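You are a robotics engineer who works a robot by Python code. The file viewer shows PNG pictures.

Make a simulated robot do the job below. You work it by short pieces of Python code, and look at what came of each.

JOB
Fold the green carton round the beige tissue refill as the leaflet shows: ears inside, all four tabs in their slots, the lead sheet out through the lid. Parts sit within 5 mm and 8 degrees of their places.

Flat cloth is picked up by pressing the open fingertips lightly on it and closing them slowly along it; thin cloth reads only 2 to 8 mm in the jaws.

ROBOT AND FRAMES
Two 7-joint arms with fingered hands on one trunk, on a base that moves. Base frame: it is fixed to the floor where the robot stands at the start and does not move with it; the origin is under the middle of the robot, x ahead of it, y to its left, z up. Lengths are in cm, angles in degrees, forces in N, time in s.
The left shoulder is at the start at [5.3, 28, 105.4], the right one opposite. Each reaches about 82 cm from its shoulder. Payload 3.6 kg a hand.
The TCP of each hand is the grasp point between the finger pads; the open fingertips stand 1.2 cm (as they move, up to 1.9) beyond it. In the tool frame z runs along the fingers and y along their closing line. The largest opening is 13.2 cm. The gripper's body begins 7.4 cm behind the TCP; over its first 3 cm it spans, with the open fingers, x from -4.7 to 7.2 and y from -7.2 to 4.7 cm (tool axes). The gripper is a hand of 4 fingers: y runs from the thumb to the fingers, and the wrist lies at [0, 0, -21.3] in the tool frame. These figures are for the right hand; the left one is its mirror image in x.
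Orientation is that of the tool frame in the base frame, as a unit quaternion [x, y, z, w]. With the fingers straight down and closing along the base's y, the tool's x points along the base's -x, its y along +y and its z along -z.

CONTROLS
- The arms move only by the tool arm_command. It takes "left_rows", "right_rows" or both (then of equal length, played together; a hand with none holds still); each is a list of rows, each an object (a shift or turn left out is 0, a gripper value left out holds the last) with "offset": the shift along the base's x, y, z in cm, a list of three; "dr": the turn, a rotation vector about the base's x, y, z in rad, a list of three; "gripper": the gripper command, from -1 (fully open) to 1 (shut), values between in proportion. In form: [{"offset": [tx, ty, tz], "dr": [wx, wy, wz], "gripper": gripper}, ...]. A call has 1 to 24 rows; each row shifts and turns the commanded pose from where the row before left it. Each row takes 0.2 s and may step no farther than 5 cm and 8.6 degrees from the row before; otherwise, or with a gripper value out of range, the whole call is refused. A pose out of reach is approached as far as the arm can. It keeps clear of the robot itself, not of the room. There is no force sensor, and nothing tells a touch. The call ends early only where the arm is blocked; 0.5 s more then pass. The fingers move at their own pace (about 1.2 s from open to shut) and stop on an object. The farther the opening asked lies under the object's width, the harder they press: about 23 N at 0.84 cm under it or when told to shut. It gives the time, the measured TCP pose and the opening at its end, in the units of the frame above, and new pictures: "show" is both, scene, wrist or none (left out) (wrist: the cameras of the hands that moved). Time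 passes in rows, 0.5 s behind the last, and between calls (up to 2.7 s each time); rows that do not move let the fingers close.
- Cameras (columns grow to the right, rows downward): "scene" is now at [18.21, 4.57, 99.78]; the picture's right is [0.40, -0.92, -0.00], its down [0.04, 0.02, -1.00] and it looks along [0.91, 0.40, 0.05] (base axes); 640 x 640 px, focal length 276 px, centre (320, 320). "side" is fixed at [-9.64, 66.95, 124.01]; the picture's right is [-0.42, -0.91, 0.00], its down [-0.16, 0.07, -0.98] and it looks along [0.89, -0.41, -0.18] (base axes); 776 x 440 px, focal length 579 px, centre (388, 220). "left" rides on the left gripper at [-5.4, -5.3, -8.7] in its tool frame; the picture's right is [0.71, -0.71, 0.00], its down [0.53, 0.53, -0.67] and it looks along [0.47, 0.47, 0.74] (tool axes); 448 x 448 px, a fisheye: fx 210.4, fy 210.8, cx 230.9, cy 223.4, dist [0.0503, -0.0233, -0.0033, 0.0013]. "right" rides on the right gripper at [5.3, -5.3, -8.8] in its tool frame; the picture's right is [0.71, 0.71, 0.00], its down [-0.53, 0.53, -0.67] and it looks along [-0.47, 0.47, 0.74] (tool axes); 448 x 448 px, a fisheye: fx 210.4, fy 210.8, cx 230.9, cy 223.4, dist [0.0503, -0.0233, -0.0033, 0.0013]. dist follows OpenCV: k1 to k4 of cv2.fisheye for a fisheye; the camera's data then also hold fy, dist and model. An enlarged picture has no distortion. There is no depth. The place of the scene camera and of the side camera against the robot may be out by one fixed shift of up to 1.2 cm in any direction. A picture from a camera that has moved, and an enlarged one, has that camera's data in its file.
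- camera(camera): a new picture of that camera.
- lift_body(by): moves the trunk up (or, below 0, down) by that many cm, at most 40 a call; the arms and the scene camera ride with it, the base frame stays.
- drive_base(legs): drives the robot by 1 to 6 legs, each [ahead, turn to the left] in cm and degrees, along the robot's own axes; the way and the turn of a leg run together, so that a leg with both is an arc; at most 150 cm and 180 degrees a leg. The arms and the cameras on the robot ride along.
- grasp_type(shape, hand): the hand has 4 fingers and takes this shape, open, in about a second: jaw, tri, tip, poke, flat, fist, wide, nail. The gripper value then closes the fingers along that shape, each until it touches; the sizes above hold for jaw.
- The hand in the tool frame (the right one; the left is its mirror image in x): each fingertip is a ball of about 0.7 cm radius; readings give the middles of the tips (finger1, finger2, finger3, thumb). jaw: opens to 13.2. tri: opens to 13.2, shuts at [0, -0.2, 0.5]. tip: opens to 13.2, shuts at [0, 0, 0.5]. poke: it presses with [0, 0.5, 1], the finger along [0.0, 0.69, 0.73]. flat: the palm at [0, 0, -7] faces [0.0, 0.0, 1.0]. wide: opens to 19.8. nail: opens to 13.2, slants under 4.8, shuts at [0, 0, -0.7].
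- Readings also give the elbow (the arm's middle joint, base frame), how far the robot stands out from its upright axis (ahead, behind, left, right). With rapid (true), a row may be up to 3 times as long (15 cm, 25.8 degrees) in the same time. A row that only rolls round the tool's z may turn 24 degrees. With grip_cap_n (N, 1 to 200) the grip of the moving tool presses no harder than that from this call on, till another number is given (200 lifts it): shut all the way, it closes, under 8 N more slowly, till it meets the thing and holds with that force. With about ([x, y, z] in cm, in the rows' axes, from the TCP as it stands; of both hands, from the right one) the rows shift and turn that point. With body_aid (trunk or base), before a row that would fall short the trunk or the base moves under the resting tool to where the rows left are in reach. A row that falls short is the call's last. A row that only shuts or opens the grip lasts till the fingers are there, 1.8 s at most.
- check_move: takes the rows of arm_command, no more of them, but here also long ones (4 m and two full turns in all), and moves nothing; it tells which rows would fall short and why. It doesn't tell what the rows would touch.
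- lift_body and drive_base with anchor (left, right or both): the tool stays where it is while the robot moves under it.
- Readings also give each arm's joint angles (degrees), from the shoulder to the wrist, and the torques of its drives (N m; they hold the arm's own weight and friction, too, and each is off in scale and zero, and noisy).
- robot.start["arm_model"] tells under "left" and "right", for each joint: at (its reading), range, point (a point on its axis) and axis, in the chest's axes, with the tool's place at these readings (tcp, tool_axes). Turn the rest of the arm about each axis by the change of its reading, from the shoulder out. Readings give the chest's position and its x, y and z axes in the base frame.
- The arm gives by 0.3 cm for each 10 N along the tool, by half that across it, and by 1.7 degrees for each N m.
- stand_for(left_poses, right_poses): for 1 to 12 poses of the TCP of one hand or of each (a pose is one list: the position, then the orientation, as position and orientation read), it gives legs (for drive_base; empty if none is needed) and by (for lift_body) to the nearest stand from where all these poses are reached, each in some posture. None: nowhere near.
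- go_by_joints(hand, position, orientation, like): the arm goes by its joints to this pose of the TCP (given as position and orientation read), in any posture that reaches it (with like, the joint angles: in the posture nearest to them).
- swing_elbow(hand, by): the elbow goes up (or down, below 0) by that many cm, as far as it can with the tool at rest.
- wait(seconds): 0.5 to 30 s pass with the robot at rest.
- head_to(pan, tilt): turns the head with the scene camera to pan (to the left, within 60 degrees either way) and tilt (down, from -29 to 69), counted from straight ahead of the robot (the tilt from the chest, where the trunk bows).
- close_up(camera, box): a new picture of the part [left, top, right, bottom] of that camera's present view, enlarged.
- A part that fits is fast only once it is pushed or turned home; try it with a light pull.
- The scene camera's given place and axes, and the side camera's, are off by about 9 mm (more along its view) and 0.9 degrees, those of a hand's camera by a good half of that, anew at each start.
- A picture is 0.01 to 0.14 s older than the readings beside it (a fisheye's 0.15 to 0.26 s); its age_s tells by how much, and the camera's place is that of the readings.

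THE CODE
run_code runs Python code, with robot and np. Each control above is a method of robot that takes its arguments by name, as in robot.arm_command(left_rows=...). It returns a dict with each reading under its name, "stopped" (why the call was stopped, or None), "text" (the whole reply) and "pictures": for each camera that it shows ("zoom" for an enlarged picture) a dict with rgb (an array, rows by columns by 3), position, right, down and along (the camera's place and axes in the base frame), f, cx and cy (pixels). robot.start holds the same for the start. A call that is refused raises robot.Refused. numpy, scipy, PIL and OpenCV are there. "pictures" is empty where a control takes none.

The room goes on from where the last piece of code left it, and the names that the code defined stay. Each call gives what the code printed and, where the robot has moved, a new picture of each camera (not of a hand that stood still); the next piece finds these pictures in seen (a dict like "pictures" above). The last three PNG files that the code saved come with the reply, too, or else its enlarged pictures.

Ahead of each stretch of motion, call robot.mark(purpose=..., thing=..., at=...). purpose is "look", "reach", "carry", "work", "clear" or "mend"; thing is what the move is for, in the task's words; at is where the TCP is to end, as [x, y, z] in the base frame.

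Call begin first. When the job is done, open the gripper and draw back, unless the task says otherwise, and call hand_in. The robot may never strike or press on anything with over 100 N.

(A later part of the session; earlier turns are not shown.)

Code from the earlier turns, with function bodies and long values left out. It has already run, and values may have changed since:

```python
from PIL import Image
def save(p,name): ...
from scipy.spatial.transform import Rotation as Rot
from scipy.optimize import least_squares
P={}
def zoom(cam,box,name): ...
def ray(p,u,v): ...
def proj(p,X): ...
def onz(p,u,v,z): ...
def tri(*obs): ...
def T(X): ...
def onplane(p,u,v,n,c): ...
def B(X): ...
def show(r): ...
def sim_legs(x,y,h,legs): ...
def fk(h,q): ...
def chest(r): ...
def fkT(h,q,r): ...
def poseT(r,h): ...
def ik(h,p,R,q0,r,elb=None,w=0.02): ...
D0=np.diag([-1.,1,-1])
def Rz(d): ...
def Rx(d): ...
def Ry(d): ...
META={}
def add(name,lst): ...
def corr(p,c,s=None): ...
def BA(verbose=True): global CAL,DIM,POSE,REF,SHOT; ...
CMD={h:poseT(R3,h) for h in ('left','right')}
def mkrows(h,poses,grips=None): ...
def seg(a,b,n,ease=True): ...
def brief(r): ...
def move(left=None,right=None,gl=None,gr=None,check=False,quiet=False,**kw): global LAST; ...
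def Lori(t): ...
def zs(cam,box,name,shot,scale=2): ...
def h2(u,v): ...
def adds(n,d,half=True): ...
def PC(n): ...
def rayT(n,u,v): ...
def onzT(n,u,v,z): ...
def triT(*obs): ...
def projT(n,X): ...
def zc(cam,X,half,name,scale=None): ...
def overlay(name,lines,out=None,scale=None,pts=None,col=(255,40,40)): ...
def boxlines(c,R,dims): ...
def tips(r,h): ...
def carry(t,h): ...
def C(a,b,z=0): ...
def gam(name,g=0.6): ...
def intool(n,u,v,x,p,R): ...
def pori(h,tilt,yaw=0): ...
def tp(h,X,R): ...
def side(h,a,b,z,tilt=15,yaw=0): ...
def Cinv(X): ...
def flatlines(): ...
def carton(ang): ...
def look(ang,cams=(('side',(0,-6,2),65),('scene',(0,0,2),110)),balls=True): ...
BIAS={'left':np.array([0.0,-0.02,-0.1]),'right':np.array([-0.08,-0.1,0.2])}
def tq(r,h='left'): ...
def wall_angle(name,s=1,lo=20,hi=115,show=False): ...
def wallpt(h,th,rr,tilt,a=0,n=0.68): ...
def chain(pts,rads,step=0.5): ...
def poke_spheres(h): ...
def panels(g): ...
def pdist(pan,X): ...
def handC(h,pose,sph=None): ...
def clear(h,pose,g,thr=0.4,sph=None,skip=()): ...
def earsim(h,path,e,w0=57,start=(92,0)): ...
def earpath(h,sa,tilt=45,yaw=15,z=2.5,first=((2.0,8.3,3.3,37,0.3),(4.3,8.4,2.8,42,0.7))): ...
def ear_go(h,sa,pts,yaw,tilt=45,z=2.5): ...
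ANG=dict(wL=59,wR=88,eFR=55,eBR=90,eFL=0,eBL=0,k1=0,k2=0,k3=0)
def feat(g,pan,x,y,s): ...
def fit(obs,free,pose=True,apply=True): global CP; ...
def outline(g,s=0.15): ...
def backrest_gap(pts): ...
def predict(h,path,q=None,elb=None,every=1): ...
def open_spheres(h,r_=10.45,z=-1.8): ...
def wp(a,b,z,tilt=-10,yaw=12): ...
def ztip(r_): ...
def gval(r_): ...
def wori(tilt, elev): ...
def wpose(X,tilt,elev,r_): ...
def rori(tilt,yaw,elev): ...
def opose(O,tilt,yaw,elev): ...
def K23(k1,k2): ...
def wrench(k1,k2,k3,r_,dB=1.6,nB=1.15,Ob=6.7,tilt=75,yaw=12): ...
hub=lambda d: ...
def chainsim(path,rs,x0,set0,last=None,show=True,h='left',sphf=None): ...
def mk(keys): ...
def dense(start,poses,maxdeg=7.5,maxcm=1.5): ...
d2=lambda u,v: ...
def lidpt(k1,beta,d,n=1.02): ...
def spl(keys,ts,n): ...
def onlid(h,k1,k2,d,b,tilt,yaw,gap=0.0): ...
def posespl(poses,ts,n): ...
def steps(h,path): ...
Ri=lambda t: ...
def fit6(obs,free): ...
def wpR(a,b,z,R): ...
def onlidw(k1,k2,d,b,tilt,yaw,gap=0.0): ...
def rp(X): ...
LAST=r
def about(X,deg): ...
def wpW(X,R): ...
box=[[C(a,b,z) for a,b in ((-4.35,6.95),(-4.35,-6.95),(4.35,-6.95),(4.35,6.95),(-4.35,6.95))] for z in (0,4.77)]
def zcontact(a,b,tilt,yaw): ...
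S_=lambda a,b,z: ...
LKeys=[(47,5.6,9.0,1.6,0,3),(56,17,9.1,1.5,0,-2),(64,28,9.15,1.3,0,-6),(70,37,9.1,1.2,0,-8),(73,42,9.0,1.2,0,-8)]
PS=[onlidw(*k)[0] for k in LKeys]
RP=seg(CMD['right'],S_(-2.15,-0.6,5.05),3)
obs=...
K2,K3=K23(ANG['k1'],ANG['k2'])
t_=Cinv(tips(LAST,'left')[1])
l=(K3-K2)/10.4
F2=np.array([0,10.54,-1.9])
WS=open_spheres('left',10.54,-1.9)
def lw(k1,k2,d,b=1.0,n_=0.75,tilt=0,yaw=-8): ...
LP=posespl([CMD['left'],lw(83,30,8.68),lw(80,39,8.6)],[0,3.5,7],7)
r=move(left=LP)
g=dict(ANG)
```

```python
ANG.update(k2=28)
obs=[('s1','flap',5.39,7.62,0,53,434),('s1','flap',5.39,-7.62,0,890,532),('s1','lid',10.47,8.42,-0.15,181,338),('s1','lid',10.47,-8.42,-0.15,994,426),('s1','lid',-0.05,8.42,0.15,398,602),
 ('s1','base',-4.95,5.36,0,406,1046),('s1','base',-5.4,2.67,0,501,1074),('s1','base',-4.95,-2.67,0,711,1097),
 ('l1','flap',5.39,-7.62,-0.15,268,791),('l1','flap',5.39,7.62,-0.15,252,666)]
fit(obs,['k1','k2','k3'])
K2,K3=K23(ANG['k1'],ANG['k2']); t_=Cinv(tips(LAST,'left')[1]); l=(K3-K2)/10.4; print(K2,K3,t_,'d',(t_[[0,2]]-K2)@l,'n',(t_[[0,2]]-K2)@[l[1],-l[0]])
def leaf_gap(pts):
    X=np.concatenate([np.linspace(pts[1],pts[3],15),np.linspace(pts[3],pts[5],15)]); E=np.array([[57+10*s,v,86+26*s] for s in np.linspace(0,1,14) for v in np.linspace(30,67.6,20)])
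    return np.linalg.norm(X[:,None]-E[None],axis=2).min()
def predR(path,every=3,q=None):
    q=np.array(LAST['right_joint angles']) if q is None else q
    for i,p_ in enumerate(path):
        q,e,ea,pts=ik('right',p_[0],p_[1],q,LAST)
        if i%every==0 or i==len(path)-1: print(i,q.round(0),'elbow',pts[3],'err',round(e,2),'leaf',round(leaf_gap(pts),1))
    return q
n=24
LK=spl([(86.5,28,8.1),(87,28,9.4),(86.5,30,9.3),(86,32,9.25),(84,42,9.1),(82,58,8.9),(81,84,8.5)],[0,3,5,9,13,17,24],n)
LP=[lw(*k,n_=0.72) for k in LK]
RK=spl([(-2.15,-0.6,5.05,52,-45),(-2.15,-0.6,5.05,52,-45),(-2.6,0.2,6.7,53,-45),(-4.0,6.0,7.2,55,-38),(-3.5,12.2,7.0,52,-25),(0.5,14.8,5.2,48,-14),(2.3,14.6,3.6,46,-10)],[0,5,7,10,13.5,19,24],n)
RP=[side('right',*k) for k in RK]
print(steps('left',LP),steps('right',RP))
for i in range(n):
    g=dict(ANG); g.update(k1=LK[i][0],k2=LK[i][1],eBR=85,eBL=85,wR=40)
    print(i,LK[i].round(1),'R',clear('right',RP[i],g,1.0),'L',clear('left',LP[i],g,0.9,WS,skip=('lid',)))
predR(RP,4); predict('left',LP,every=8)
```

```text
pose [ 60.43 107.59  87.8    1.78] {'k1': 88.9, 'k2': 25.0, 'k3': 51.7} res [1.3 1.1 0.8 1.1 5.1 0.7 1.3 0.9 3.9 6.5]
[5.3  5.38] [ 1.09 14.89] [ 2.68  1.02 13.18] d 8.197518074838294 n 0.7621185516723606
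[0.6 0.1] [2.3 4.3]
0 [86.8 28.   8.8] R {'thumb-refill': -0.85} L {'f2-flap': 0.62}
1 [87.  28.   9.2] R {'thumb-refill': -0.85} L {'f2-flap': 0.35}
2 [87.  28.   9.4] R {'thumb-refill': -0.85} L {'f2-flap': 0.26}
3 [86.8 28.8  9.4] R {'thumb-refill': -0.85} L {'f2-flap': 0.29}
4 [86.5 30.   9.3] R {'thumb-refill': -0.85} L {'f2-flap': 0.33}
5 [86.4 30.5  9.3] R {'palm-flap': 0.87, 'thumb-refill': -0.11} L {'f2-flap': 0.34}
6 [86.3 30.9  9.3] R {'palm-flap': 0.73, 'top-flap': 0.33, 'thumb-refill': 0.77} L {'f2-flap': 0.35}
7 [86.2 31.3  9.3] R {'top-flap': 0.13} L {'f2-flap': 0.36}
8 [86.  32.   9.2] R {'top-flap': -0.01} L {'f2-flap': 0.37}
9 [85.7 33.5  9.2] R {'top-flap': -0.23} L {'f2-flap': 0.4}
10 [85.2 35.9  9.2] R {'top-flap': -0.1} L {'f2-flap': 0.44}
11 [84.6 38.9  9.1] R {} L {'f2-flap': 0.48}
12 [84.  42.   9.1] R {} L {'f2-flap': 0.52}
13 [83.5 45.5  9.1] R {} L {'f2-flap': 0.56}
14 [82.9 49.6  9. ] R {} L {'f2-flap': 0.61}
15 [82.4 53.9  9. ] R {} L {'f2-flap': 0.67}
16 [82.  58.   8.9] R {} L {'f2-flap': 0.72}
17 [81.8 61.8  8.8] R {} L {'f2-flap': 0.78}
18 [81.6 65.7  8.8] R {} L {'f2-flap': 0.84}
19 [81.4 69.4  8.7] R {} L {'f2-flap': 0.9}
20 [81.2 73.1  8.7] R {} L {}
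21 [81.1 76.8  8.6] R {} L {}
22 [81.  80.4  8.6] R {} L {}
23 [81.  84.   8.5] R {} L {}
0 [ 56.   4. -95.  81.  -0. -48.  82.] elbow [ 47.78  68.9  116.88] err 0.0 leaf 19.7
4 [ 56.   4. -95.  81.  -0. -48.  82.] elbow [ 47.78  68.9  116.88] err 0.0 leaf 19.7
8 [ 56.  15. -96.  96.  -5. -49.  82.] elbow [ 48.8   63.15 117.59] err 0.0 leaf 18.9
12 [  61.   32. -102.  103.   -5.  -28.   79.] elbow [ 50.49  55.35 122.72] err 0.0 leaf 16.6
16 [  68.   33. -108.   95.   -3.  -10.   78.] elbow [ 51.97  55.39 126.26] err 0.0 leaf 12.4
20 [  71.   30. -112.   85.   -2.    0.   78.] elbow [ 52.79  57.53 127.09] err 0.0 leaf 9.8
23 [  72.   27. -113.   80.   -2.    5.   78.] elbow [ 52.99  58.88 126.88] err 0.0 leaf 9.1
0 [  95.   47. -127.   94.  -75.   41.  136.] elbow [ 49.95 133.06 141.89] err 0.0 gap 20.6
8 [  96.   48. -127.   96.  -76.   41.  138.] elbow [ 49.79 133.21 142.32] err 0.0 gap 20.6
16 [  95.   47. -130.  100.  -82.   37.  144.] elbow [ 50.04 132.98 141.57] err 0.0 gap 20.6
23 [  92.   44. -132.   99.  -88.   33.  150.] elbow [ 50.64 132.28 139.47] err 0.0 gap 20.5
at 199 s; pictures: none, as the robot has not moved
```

```python
LK=spl([(88,26,8.2),(88,26,9.35),(87.5,27.5,9.3),(87.5,28,9.25),(85,39,9.1),(83,56,8.9),(82,83,8.5)],[0,3,5,10,14,18,24],n)
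LP=[lw(*k,n_=0.76) for k in LK]
RK=spl([(-2.15,-0.6,5.05,52,-45),(-2.15,-0.6,5.05,52,-45),(-2.8,0.1,6.55,54,-45),(-5.2,6.0,6.9,56,-40),(-4.2,12.4,7.0,52,-28),(0.3,14.8,5.2,48,-19),(2.2,14.5,3.6,46,-16)],[0,5,7,10,13.5,19,24],n)
RP=[side('right',*k) for k in RK]
print(steps('left',LP),steps('right',RP))
for i in range(6,n):
    g=dict(ANG); g.update(k1=LK[i][0],k2=LK[i][1],eBR=85,eBL=85,wR=40); c=clear('right',RP[i],g,1.0)
    if c: print(i,LK[i].round(1),c)
robot.mark(purpose='work',thing='lid of the carton',at=[float(x) for x in B(LP[-1][0])])
r=move(left=LP,right=RP)
print(r['left_fingertips'][1],Cinv(tips(r,'left')[1]),Cinv(tips(r,'right')[3]),r['right_fingertips'])
g=dict(ANG); g.update(k1=82,k2=83,eBL=80,eBR=80)
zc('scene',C(0,-1,5),95,'s1',2); overlay('s1',outline(g),out='o1',scale=2)
zc('right',C(0,-7,4),150,'r1'); gam('r1',0.6); overlay('r1',outline(g),out='o2',scale=2)
zc('left',C(0,7,4),150,'l1'); gam('l1',0.6); overlay('l1',outline(g),out='o3',scale=2)
```

```text
[0.7 0.1] [2.5 4.2]
6 [87.5 27.7  9.3] {'top-flap': 0.86, 'thumb-refill': 0.6}
7 [87.5 27.8  9.3] {'top-flap': 0.89, 'thumb-refill': 0.77}
t 204.4 stopped None chest z 134.85
left [ 59.52 119.01  94.09] err [-0.05 -0.19  0.05] [ 0.15  0.38 -0.04] w 19.68 elbow [ 50.07 134.53 138.28] j [87.5, 47.6, -125.0, 100.4, -92.3, 38.9, 150.6]
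right [63.02 92.73 91.7 ] err [ 0.1  -0.14  0.22] [0.08 0.15 0.01] w 0.0 elbow [ 52.81  58.33 126.87] j [71.5, 28.9, -112.1, 84.9, 0.4, -3.3, 78.7]
[0.03, 10.54, -1.95] [-1.98  1.    8.22] [  2.21 -14.58   3.52] [[1.92, 0.05, -2.66], [-0.01, 1.99, -2.72], [-2.01, 0.04, -2.75], [0.02, -0.02, 0.52]]
at 204 s; pictures: scene, right, left, side, o2.png, l1.png, o3.png
```

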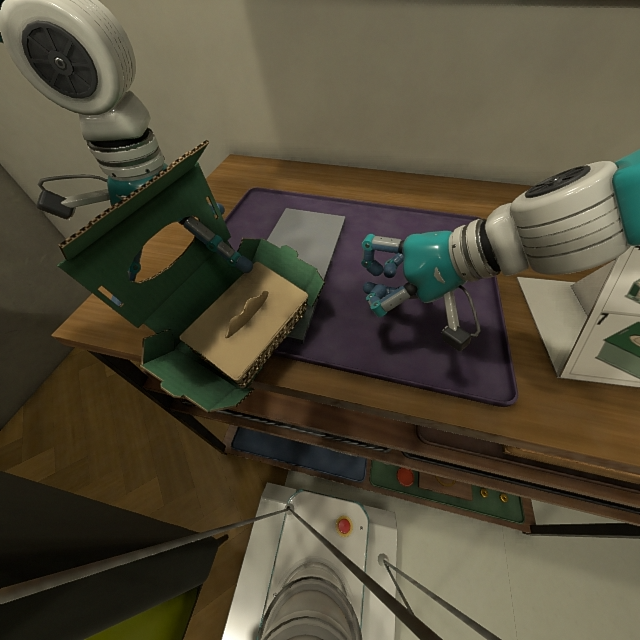

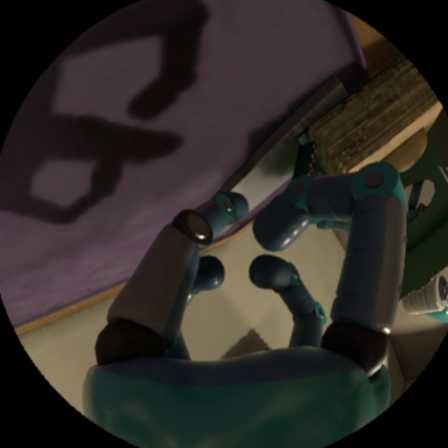

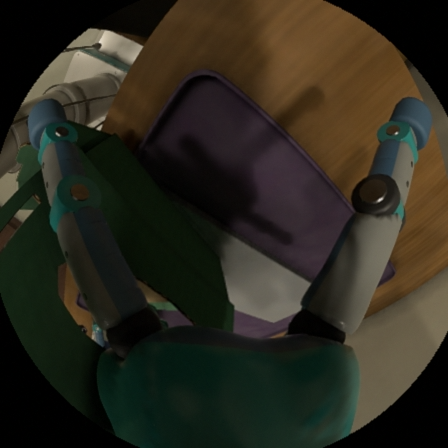

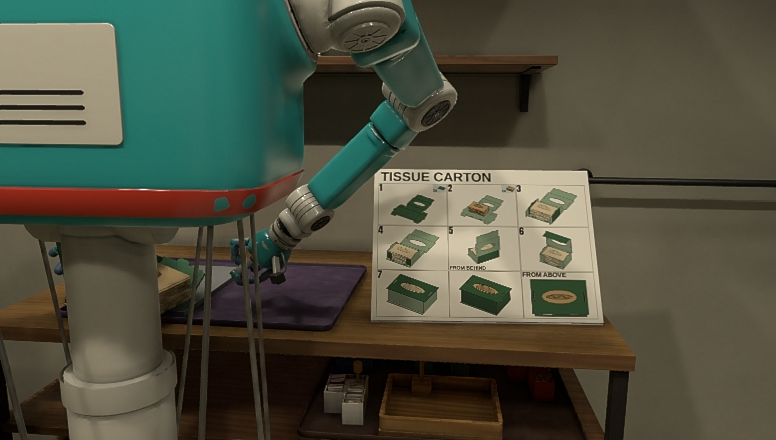

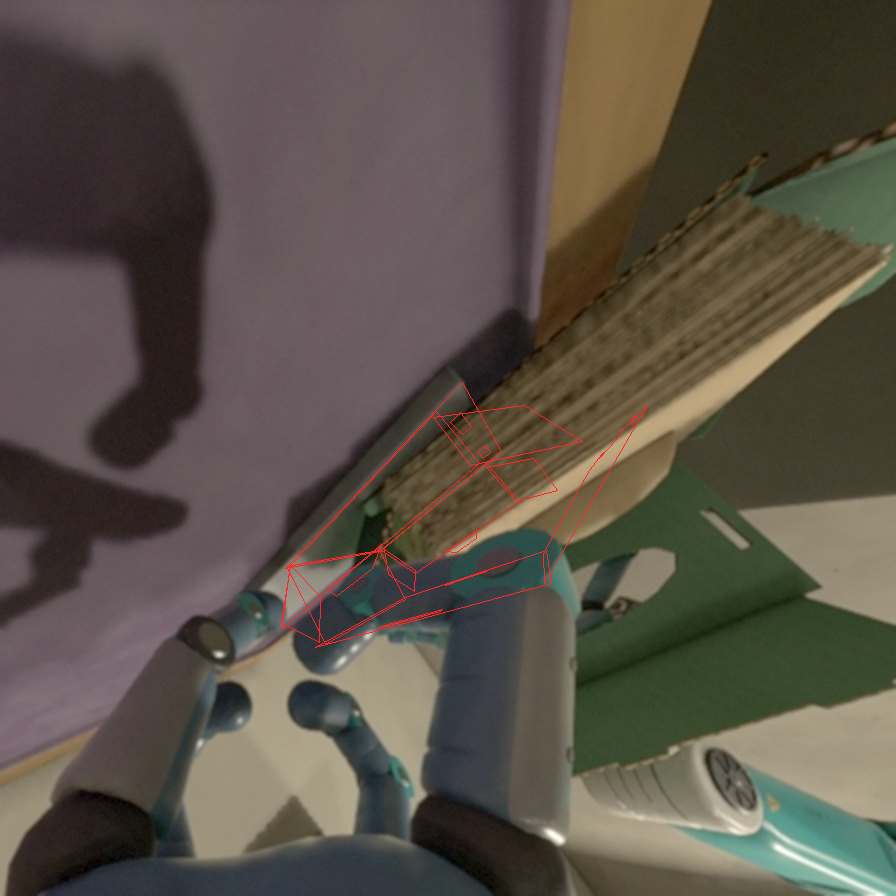

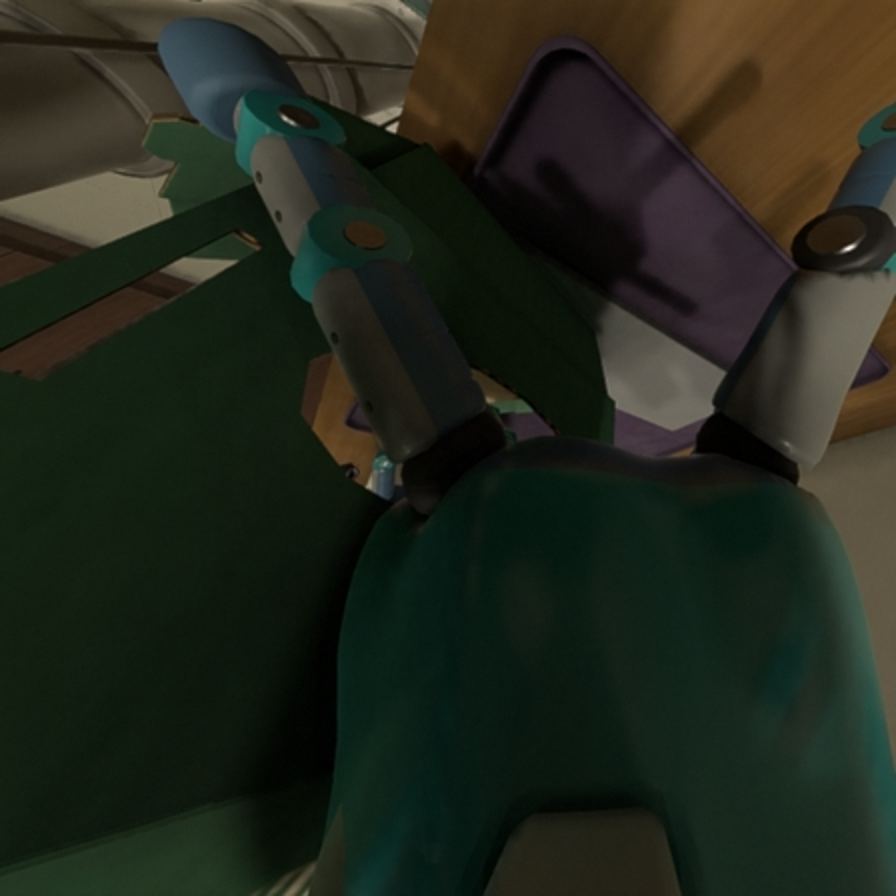

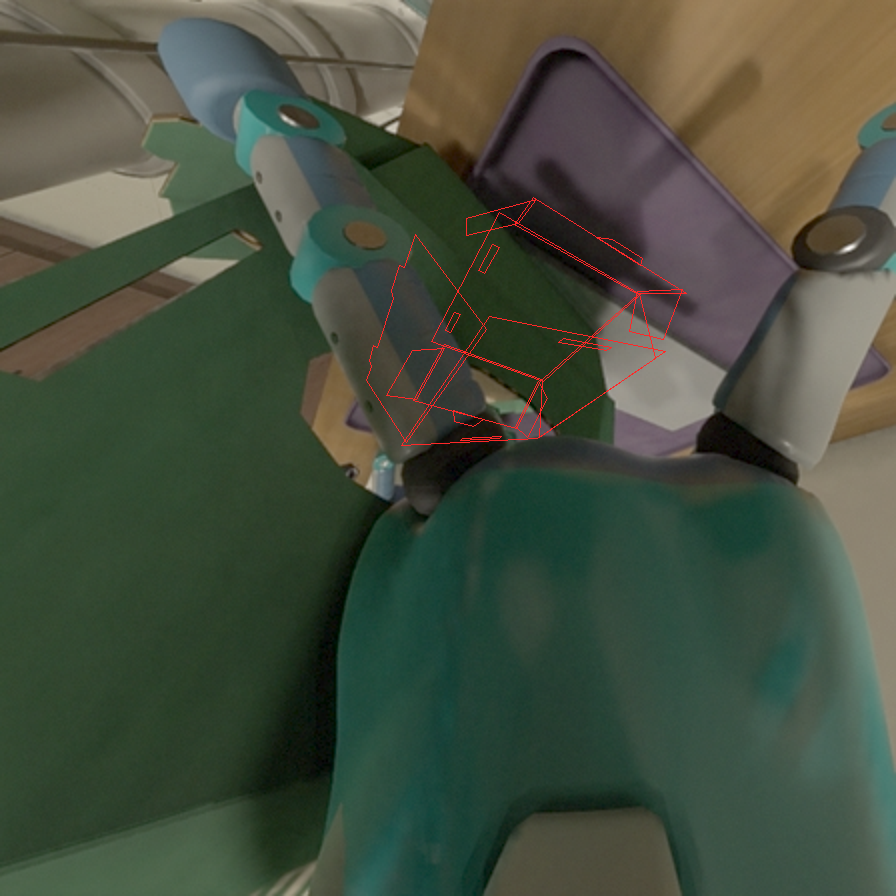

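```python
def zb(cam,box,name,scale,g=0.65):
    zs(cam,box,name,name,scale); gam(name,g); im=Image.fromarray(P[name]['rgb']); im.resize((im.width*scale,im.height*scale),Image.BICUBIC).save(name+'.png')
zb('scene',[45,130,335,420],'s1',2); zb('side',[30,225,250,350],'d1',1); zb('right',[270,20,448,198+60],'r1',2)
print([np.round(t,2) for t in tips(LAST,'left')],LAST['left_fingertips'])
```

```text
[array([ 49.19, 120.22,  95.98]), array([ 58.41, 108.53,  96.02]), array([ 69.85, 117.87,  95.79]), array([ 60.7 , 129.47,  95.97])] [[-10.41, -0.08, -1.82], [0.03, 10.54, -1.95], [10.38, 0.01, -1.77], [0.02, -10.53, -1.86]]
at 204 s; pictures: s1.png, d1.png, r1.png
```

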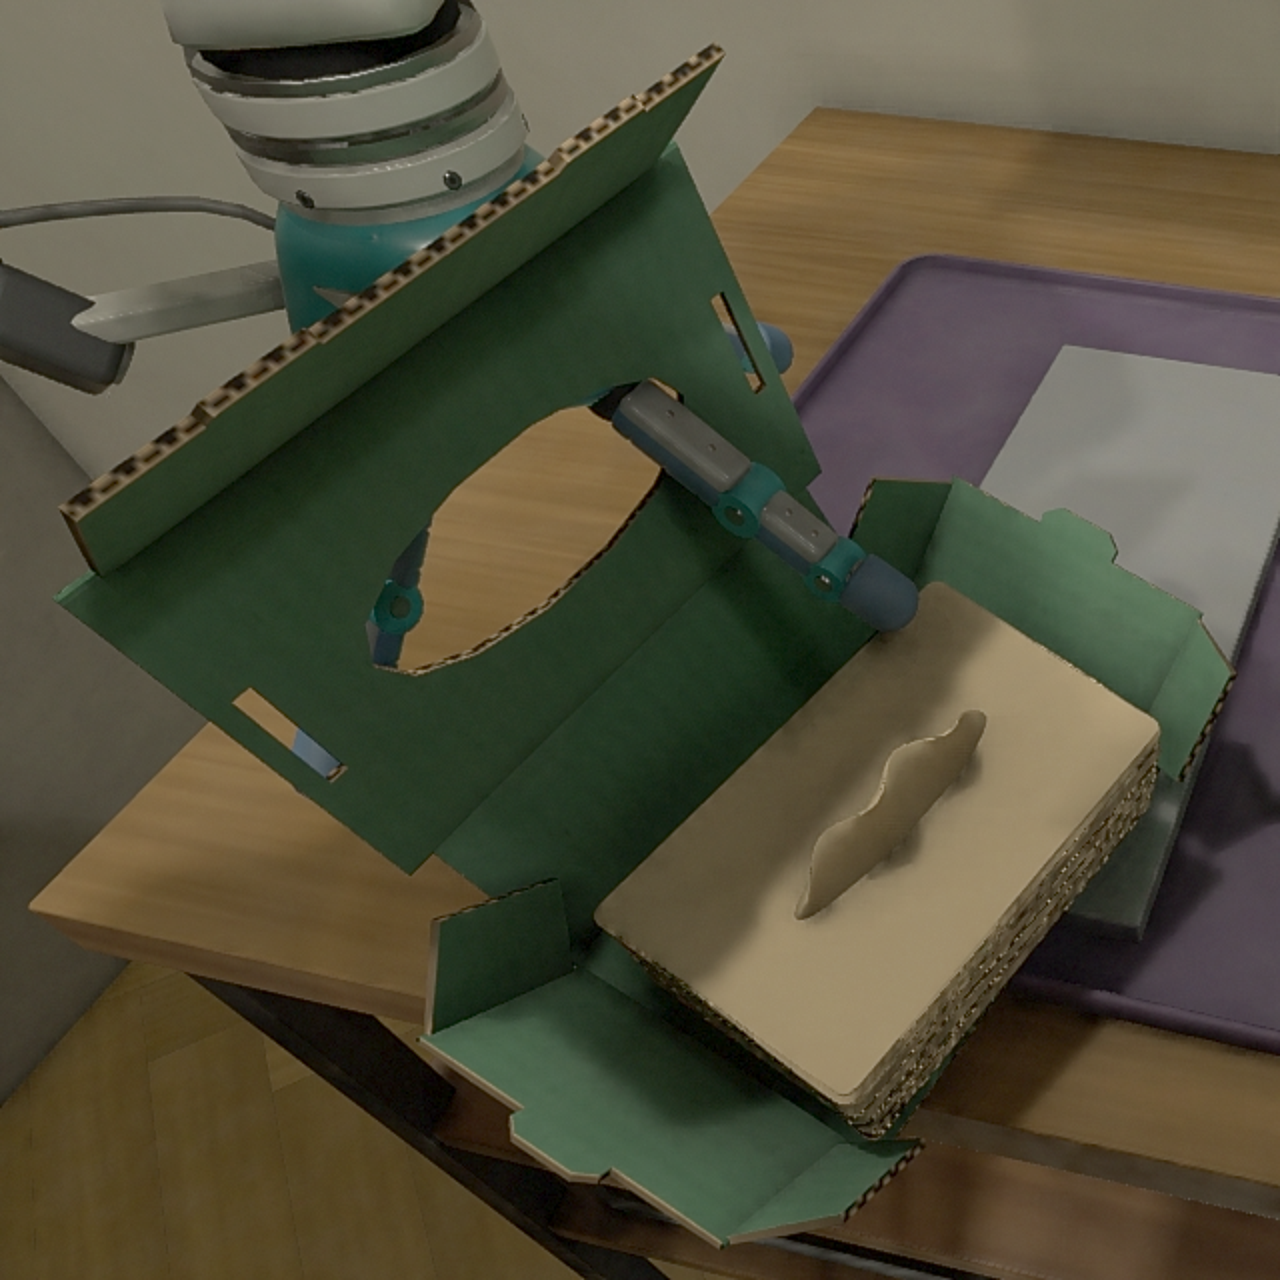

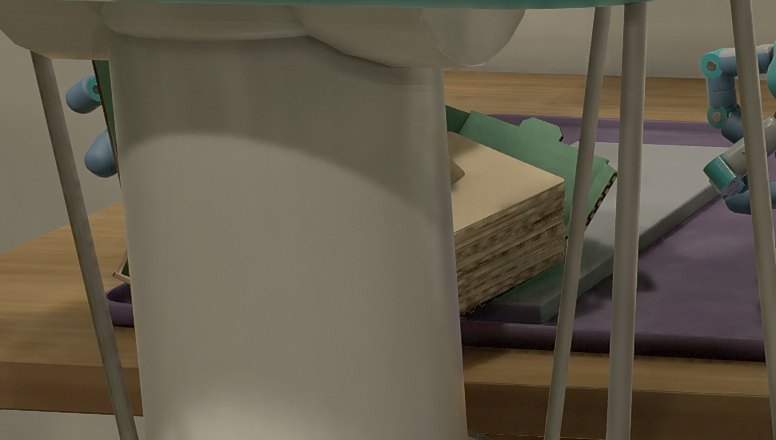

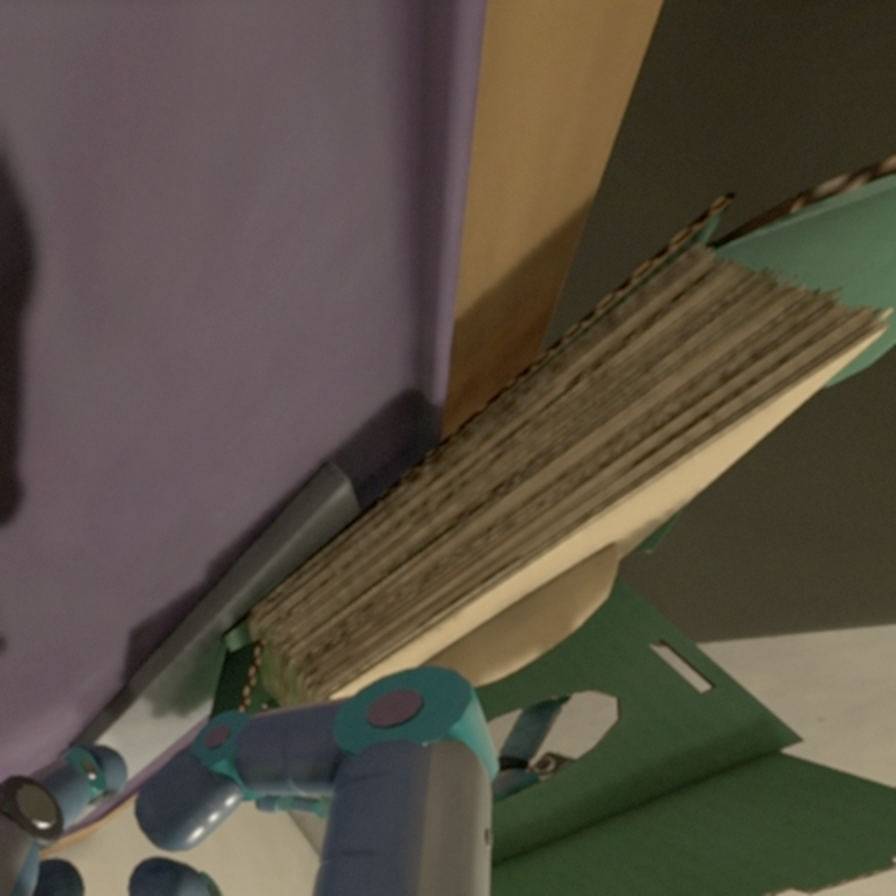

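```python
CPH=np.array([60.9,107.0,87.8,0.0])
pcs={n_:PC(n_) for n_ in ('s1','r1','d1')}
obs=[('s1','flap',5.39,7.62,0,63,510),('s1','flap',5.39,-7.62,0,718,47),('s1','lid',10.47,8.42,0.15,56,600),('s1','lid',10.47,-8.42,0.15,677,143),('s1','lid',-0.05,8.42,0.15,411,873),('s1','lid',-0.05,-8.42,0.15,822,471),
 ('s1','lid',6.76,7.84,0.15,232,704),('s1','lid',3.75,7.41,0.15,349,768),('s1','lid',6.76,-7.84,0.15,724,291),('s1','lid',3.75,-7.41,0.15,753,395),
 ('s1','wL',4.86,5.38,0,420,1040),('s1','wL',-4.86,5.38,0,722,1245),('s1','eBL',3.0,4.5,0,435,918),('s1','eBL',3.0,0.58,0,557,881),('s1','eFL',3.0,4.5,0,845,1217),('s1','eFL',3.0,0.58,0,921,1143),
 ('s1','wR',4.86,5.38,0,955,479),('s1','wR',-4.86,5.38,0,1201,614),('s1','eBR',3.0,4.5,0,873,481),('s1','eFR',3.0,4.5,0,1235,675),('s1','eFR',3.0,0.58,0,1182,781),
 ('r1','base',-5.91,7.72,0,733,197),('r1','lid',10.47,8.42,0.15,802,741),('r1','lid',6.76,7.84,0.15,716,686),('r1','lid',3.75,7.41,0.15,649,645),('d1','eFR',3.0,4.5,0,616,173)]
FREE=['k1','k2','k3','wL','wR','eBL','eBR','eFL','eFR']
def fitfull(obs,p0,R0,free=FREE):
    pcs={n_:PC(n_) for n_ in {o[0] for o in obs}}
    def f(x):
        g=dict(ANG); g.update(zip(free,x[6:])); R=Rot.from_rotvec(x[3:6]).as_matrix()@R0; e=[]
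        for n_,pan,a,b,s,u,v in obs:
            uv=(u,v) if META[n_][0]=='side' else h2(u,v); e.append(proj(pcs[n_],B(p0+x[:3]+R@feat(g,pan,a,b,s)))-uv)
        return np.concatenate(e)
    s=least_squares(f,np.r_[np.zeros(6),[ANG[k] for k in free]],loss='soft_l1',f_scale=2)
    p=p0+s.x[:3]; R=Rot.from_rotvec(s.x[3:6]).as_matrix()@R0; g=dict(ANG); g.update(zip(free,s.x[6:]))
    print(p.round(2),'yaw,pitch,roll',Rot.from_matrix(R).as_euler('ZYX',degrees=True).round(1),{k:round(float(g[k]),1) for k in free},np.hypot(*s.fun.reshape(-1,2).T).round(1)); return p,R,g
ANG.update(k1=55,k2=15,eBL=55,eBR=55)
pC,RC,gC=fitfull(obs,np.array([52,108,90.]),Rz(65)@Ry(-20))
def fitrefill(obs,p0,R0):
    pcs={n_:PC(n_) for n_ in {o[0] for o in obs}}
    def f(x):
        R=Rot.from_rotvec(x[3:6]).as_matrix()@R0
        return np.concatenate([proj(pcs[n_],B(p0+x[:3]+R@np.array(X)))-((u,v) if META[n_][0]=='side' else h2(u,v)) for n_,X,u,v in obs])
    s=least_squares(f,np.zeros(6),loss='soft_l1',f_scale=2); print(np.hypot(*s.fun.reshape(-1,2).T).round(1))
    return p0+s.x[:3],Rot.from_rotvec(s.x[3:6]).as_matrix()@R0
ro=[('s1',(4.35,6.95,4.77),590,917),('s1',(4.35,-6.95,4.77),934,577),('s1',(-4.35,-6.95,4.77),1163,723),('s1',(-4.35,6.95,4.77),847,1104),('s1',(0,4.05,4.77),797,917),
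    ('r1',(-4.35,6.95,4.77),895,315),('r1',(-4.35,6.95,0),698,245),('r1',(-4.35,-6.95,0),247,607),('d1',(-4.35,-6.95,4.77),566,179),('d1',(-4.35,-6.95,0),566,266)]
pR,RR=fitrefill(ro,pC,RC)
print('refill in carton',(RC.T@(pR-pC)).round(2),Rot.from_matrix(RC.T@RR).as_euler('ZYX',degrees=True).round(1))
for a,b in ((-5.91,7.72),(-5.91,-7.72),(5.12,7.72),(5.12,-7.72)): print('base',a,b,(pC+RC@[a,b,-0.3]).round(2))
for a,b in ((-4.35,6.95),(-4.35,-6.95),(4.35,6.95),(4.35,-6.95)): print('refill',a,b,(pR+RR@[a,b,0]).round(2))
print('refill com',(pR+RR@[0,0,2.4]).round(2))
for nm,(x_,y_) in dict(holeR=(5.2,-5.3),holeL=(5.2,5.3),K3L=(10.4,8.42),K3R=(10.4,-8.42),K2L=(0,8.42),K2R=(0,-8.42)).items(): print(nm,(pC+RC@feat(gC,'lid',x_,y_,0)).round(2))
print('table edge',onzT('s1',*h2(30,905),86.0),onzT('s1',*h2(1280,1145),86.0),onzT('s1',*h2(815,108),86.0),'block',onzT('s1',*h2(1140,926),87.52),'tray',onzT('s1',*h2(1200,1020),87.3))
```

```text
[ 54.61 109.13  88.88] yaw,pitch,roll [ 73.  -10.1  -7.1] {'k1': 59.0, 'k2': 19.3, 'k3': 52.1, 'wL': 42.8, 'wR': 45.7, 'eBL': 63.5, 'eBR': 64.2, 'eFL': 39.7, 'eFR': 38.2} [ 1.8  5.4  4.1  3.5  1.8  1.5  5.2  4.9  2.7  0.3  2.1  1.9  0.2  2.6  4.5  0.9  1.5  1.3  0.3  0.6  1.6 13.5 19.1 13.8 10.5  1.9]
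[11.2  2.4  4.1 14.1  7.6 11.2  9.4  5.8  5.7  0.5]
refill in carton [-1.39 -0.01 -0.35] [-2.7  2.3  3.3]
base -5.91 7.72 [ 45.68 106.01  86.61]
base -5.91 -7.72 [ 60.23 101.2   88.49]
base 5.12 7.72 [ 48.86 116.39  88.54]
base 5.12 -7.72 [ 63.41 111.59  90.42]
refill -4.35 6.95 [ 46.3  106.24  87.28]
refill -4.35 -6.95 [ 59.3  101.39  88.06]
refill 4.35 6.95 [ 49.25 114.33  88.52]
refill 4.35 -6.95 [ 62.25 109.48  89.3 ]
refill com [ 54.03 107.59  90.66]
holeR [ 60.58 114.77 100.58]
holeL [ 50.59 118.07  99.29]
K3L [ 47.09 119.37 104.07]
K3R [ 62.96 114.13 106.12]
K2L [ 48.21 118.71  93.75]
K2R [ 64.08 113.47  95.8 ]
table edge [ 47.96 137.63  86.  ] [49.06 94.87 86.  ] [111.33 137.64  86.  ] block [ 54.6  100.56  87.52] tray [51.87 97.95 87.3 ]
at 204 s; pictures: none, as the robot has not moved
```

```python
piv0=np.array([54.6,103.1,87.6]); Rf=Rz(73)@RC.T
def rigid(pose,t,dz=0):
    Rt=Rot.from_rotvec(Rot.from_matrix(Rf).as_rotvec()*t).as_matrix(); return (piv0+Rt@(pose[0]-piv0)+[0,0,dz*t],Rt@pose[1])
print('flat centre',piv0+Rf@(pC-piv0),'refill',piv0+Rf@(pR-piv0))
n=14; e_=lambda t:3*t*t-2*t**3
LP=[rigid(CMD['left'],e_(min(1,i/11)),-0.5) for i in range(1,n+1)]
p_,R_=LP[-1]; print([np.round(p_+R_@np.array(t),1) for t in LAST['left_fingertips']])
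CP=np.array([54.6,109.3,87.8,73.0]); ANG.update(gC); ANG.update(eFL=46,eFR=46.5)
Rh=Rz(-18)@Rx(38)@D0; Pv=np.array([56.6,103.9,87.8])
hov=tp('right',Pv+[0,-0.2,7.6],Rh)
RP=posespl([CMD['right'],tp('right',np.array([61.0,94.5,96.0]),Rh),hov],[0,6,14],14)
for i in range(4,14):
    c=clear('right',RP[i],ANG,1.5)
    if c: print(i,c)
Xr,rr,Nr=handC('right',hov); Xl,rl,Nl=handC('left',LP[-1],WS); print('hands gap',(np.linalg.norm(Xr[:,None]-Xl[None],axis=2)-rr[:,None]-rl[None]).min())
print(steps('left',LP),steps('right',RP)); predict('left',LP,every=13); predR(RP,6)
```

```text
flat centre [ 54.69 109.25  88.06] refill [ 54.29 107.91  87.71]
[array([ 50.3, 121.4,  93.8]), array([ 59.7, 109.8,  93.9]), array([ 70.7, 119. ,  90.6]), array([ 61.4, 130.5,  90.7])]
hands gap 5.239976496124486
[0.5 1.7] [1.8 2.1]
0 [  87.   48. -125.  100.  -92.   38.  150.] elbow [ 49.82 134.44 137.85] err 0.0 gap 20.3
13 [  75.   47. -115.   83.  -70.   45.  121.] elbow [ 48.79 135.73 132.31] err 0.0 gap 19.0
0 [  75.   28. -115.   87.    3.   -6.   80.] elbow [ 53.62  59.03 128.57] err 0.0 leaf 11.1
6 [  88.   24. -122.   97.   14.  -15.   86.] elbow [ 55.02  63.38 134.78] err 0.0 leaf 16.1
12 [  90.   12. -120.   93.   20.  -20.   89.] elbow [ 54.44  69.82 133.82] err 0.0 leaf 21.1
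13 [  90.    9. -120.   91.   21.  -21.   89.] elbow [ 54.08  71.39 133.54] err 0.0 leaf 22.1
at 204 s; pictures: none, as the robot has not moved
```

```python
robot.mark(purpose='mend',thing='carton, laid flat again',at=[float(x) for x in B(LP[-1][0])])
r=move(left=LP,right=RP)
print([np.round(t,2) for t in tips(r,'left')])
zb('scene',[55,140,345,430],'s1',2); zc('right',C(-2,1,2),190,'r1'); gam('r1',0.6); overlay('r1',outline(ANG),out='o2',scale=2); zb('left',[0,60,300,360],'l1',2)
overlay('s1',outline(ANG),out='o1',scale=2); overlay('r1',outline(ANG),out='o2',scale=2); overlay('l1',outline(ANG),out='o3',scale=2)
```

```text
t 207.8 stopped None chest z 135.15
left [ 60.06 119.94  90.47] err [-0.16  0.02  0.02] [-0.22  0.46 -0.29] w 19.67 elbow [ 48.9  135.67 132.5 ] j [75.2, 47.3, -115.0, 83.2, -69.8, 44.8, 120.4]
right [ 56.45 103.31  95.72] err [ 0.01 -0.14  0.19] [0.29 0.2  0.01] w 0.0 elbow [ 54.13  71.72 133.99] j [90.5, 9.1, -120.4, 91.5, 19.8, -20.7, 90.4]
[array([ 50.18, 121.44,  93.91]), array([ 59.5 , 109.82,  93.97]), array([ 70.54, 118.99,  90.52]), array([ 61.33, 130.55,  90.67])]
at 208 s; pictures: scene, right, left, side, o1.png, o2.png, o3.png
```

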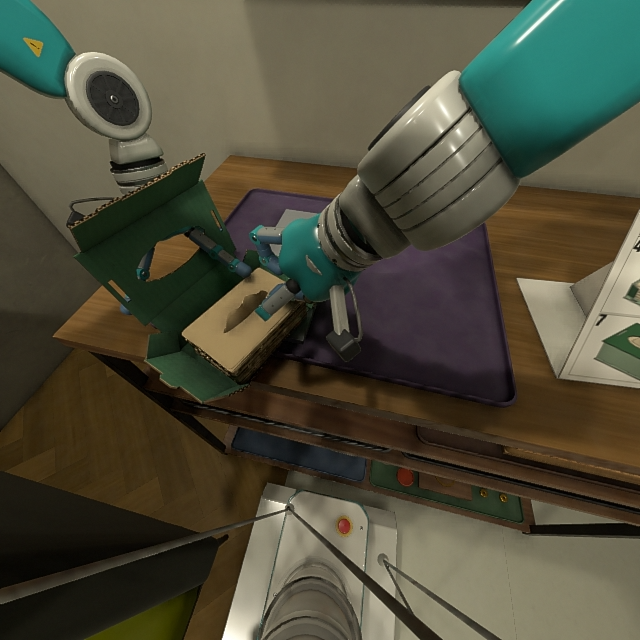

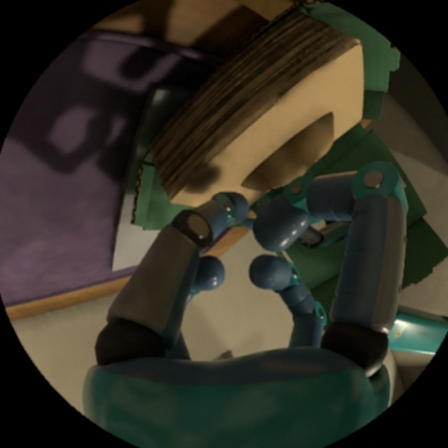

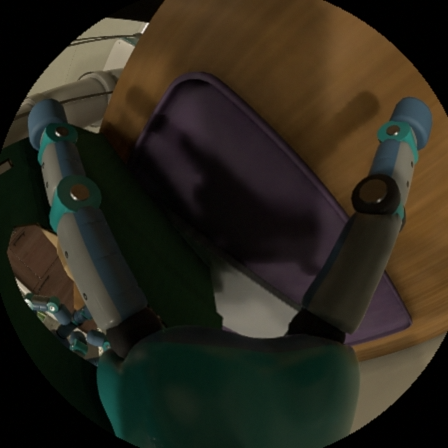

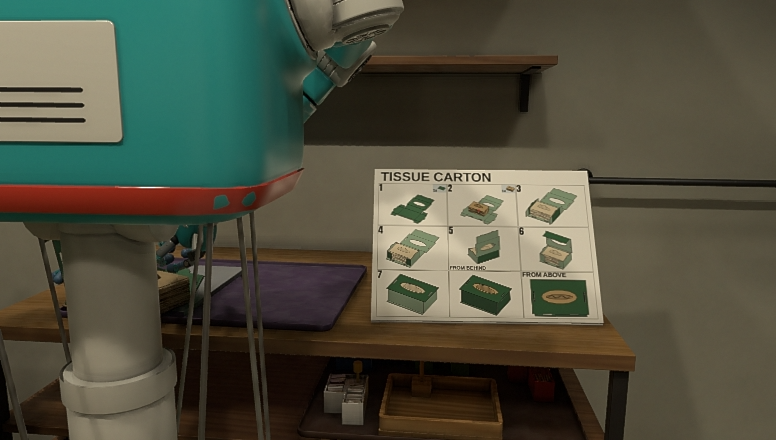

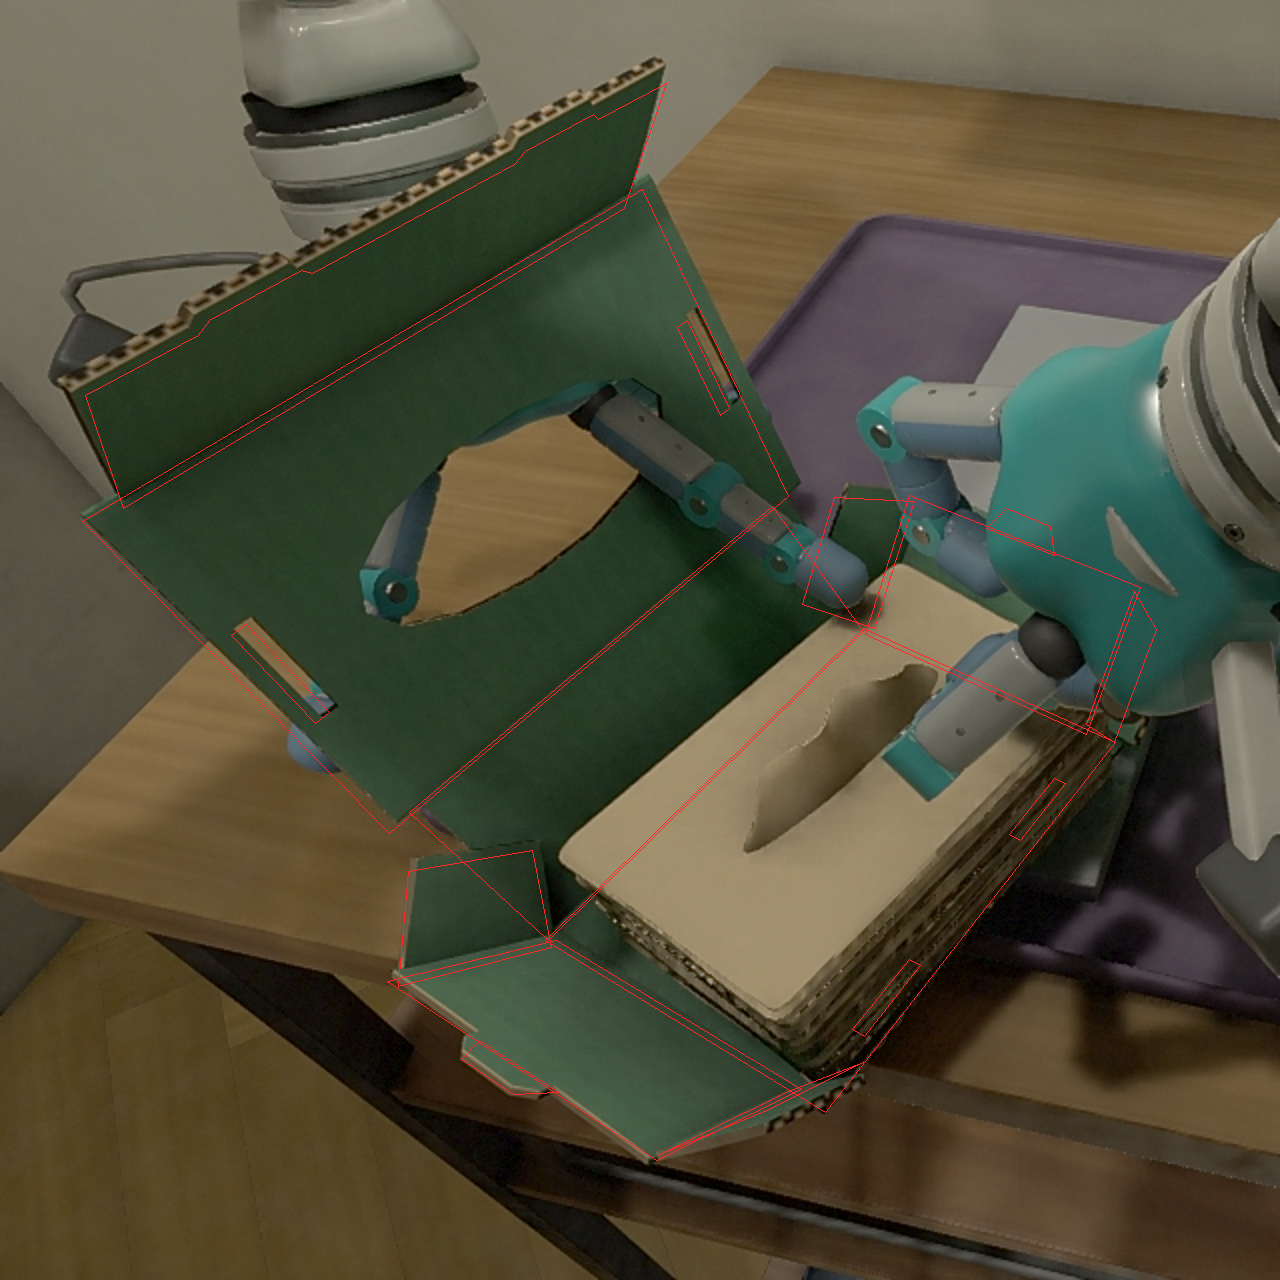

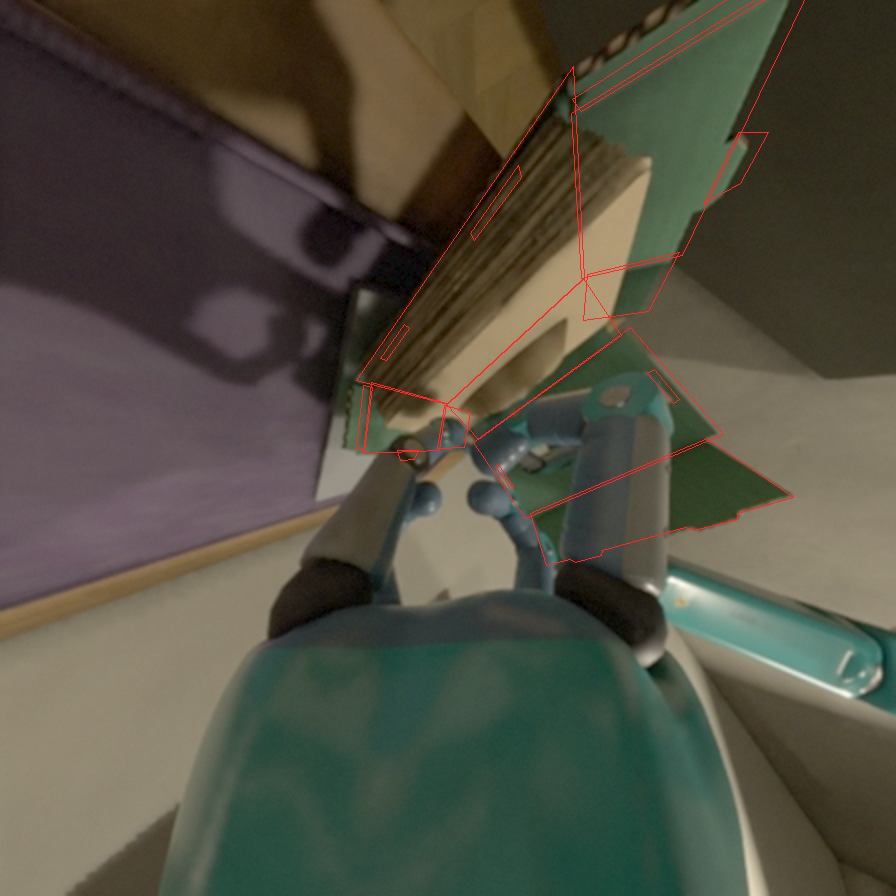

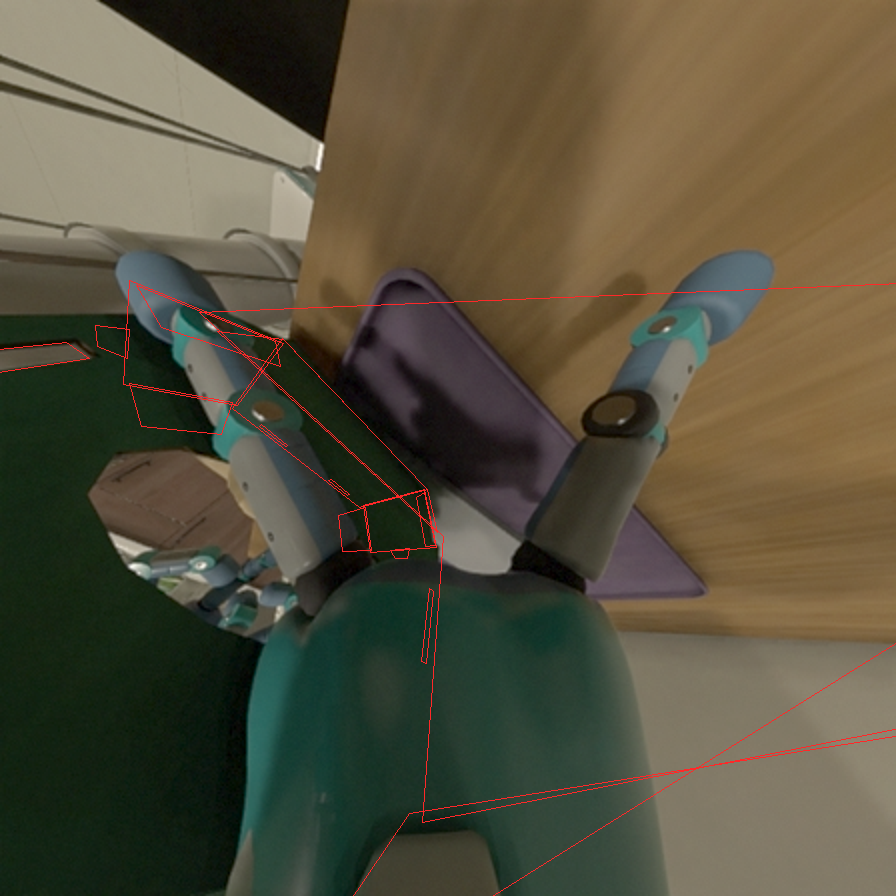

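```python
obs=[('s1','flap',5.39,7.62,0,62,385),('s1','flap',5.39,-7.62,0,660,62),('s1','lid',10.47,8.42,0.15,83,514),('s1','lid',10.47,-8.42,0.15,650,175),('s1','lid',-0.05,8.42,0.15,396,822),('s1','lid',-0.05,-8.42,0.15,802,487),
 ('s1','lid',6.76,7.84,0.15,234,627),('s1','lid',3.75,7.41,0.15,336,707),('s1','lid',6.76,-7.84,0.15,700,306),
 ('s1','wL',4.86,5.38,0,393,972),('s1','wL',-4.86,5.38,0,650,1160),('s1','eBL',3.0,4.5,0,414,858),('s1','eBL',3.0,0.58,0,537,841),('s1','eFL',3.0,0.58,0,864,1077),('s1','eBR',3.0,4.5,0,847,484),
 ('r1','base',-5.91,7.72,0,562,72),('r1','lid',10.47,8.42,0.15,718,436),('r1','flap',5.39,7.62,0,789,497),('r1','wL',4.86,5.38,0,678,258),('r1','lid',-0.05,8.42,0.15,626,328)]
pC,RC,gC=fitfull(obs,CP[:3],Rz(73),['k1','k2','k3','wL','eBL','eBR','eFL'])
fit(obs,['k1','k2','k3','wL','eBL','eBR','eFL'])
for uv in ((557,857),(783,1020),(903,562),(746,852)): print(Cinv(onzT('s1',*h2(*uv),CP[2]+4.77)).round(2))
for uv in ((653,163),(385,415)): print('r',Cinv(onzT('r1',*h2(*uv),CP[2]+4.77)).round(2))
p_,R_=poseT(LAST,'left'); o,Rl,_=panels(ANG)['lid']
toL=lambda X:(Cinv(X)-o)@Rl
print('tool axes in lid frame',(Rl.T@Rz(-CP[3])@R_).round(2))
for nm,t in dict(tip=(0,10.54,-1.95),base=(0,3.7,-7.9),palm=(0,0,-9),xm=(-10.41,0,-1.82),xmb=(-3.7,0,-7.9),xp=(10.4,0,-1.8),xpb=(3.7,0,-7.9)).items(): print(nm,toL(p_+R_@np.array(t)).round(2),Cinv(p_+R_@np.array(t)).round(2))
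```

```text
[ 54.77 109.18  87.82] yaw,pitch,roll [70.8 -1.4 -1.6] {'k1': 59.0, 'k2': 16.9, 'k3': 52.1, 'wL': 44.5, 'eBL': 62.6, 'eBR': 61.8, 'eFL': 43.5} [0.3 0.1 0.5 0.4 1.  1.1 0.3 1.9 1.9 0.1 1.9 0.1 0.5 0.  1.4 3.4 0.1 0.9 2.8 1.9]
pose [ 54.69 109.29  87.8   72.06] {'k1': 63.2, 'k2': 12.8, 'k3': 51.9, 'wL': 44.2, 'eBL': 66.7, 'eBR': 72.3, 'eFL': 39.9} res [9.7 0.5 3.  3.9 2.7 2.9 1.4 1.6 4.8 2.9 1.8 0.8 1.6 1.  6.9 6.2 1.1 3.  0.9 2.3]
[2.91 6.82 4.77]
[-5.78  7.37  4.77]
[ 2.21 -7.45  4.77]
[-1.44  4.03  4.77]
r [-5.68  7.1   4.77]
r [-6.89 -5.64  4.77]
tool axes in lid frame [[-0.11 -0.09 -0.99]
 [-0.97 -0.22  0.13]
 [-0.23  0.97 -0.06]]
tip [-0.03 -4.38  5.87] [ 1.98 -4.38  6.18]
base [ 6.44 -3.63 -0.43] [ 9.66 -3.63 10.94]
palm [ 7.85 -2.96 -3.96] [13.43 -2.96 11.45]
xm [ 1.88  8.02 -2.01] [10.09  8.02  6.13]
xmb [ 7.17  0.76 -3.18] [12.51  0.76 10.97]
xp [ -0.42 -12.12  -6.76] [ 14.13 -12.12   2.74]
xpb [ 6.36 -6.4  -4.87] [13.94 -6.4   9.77]
at 208 s; pictures: none, as the robot has not moved
```

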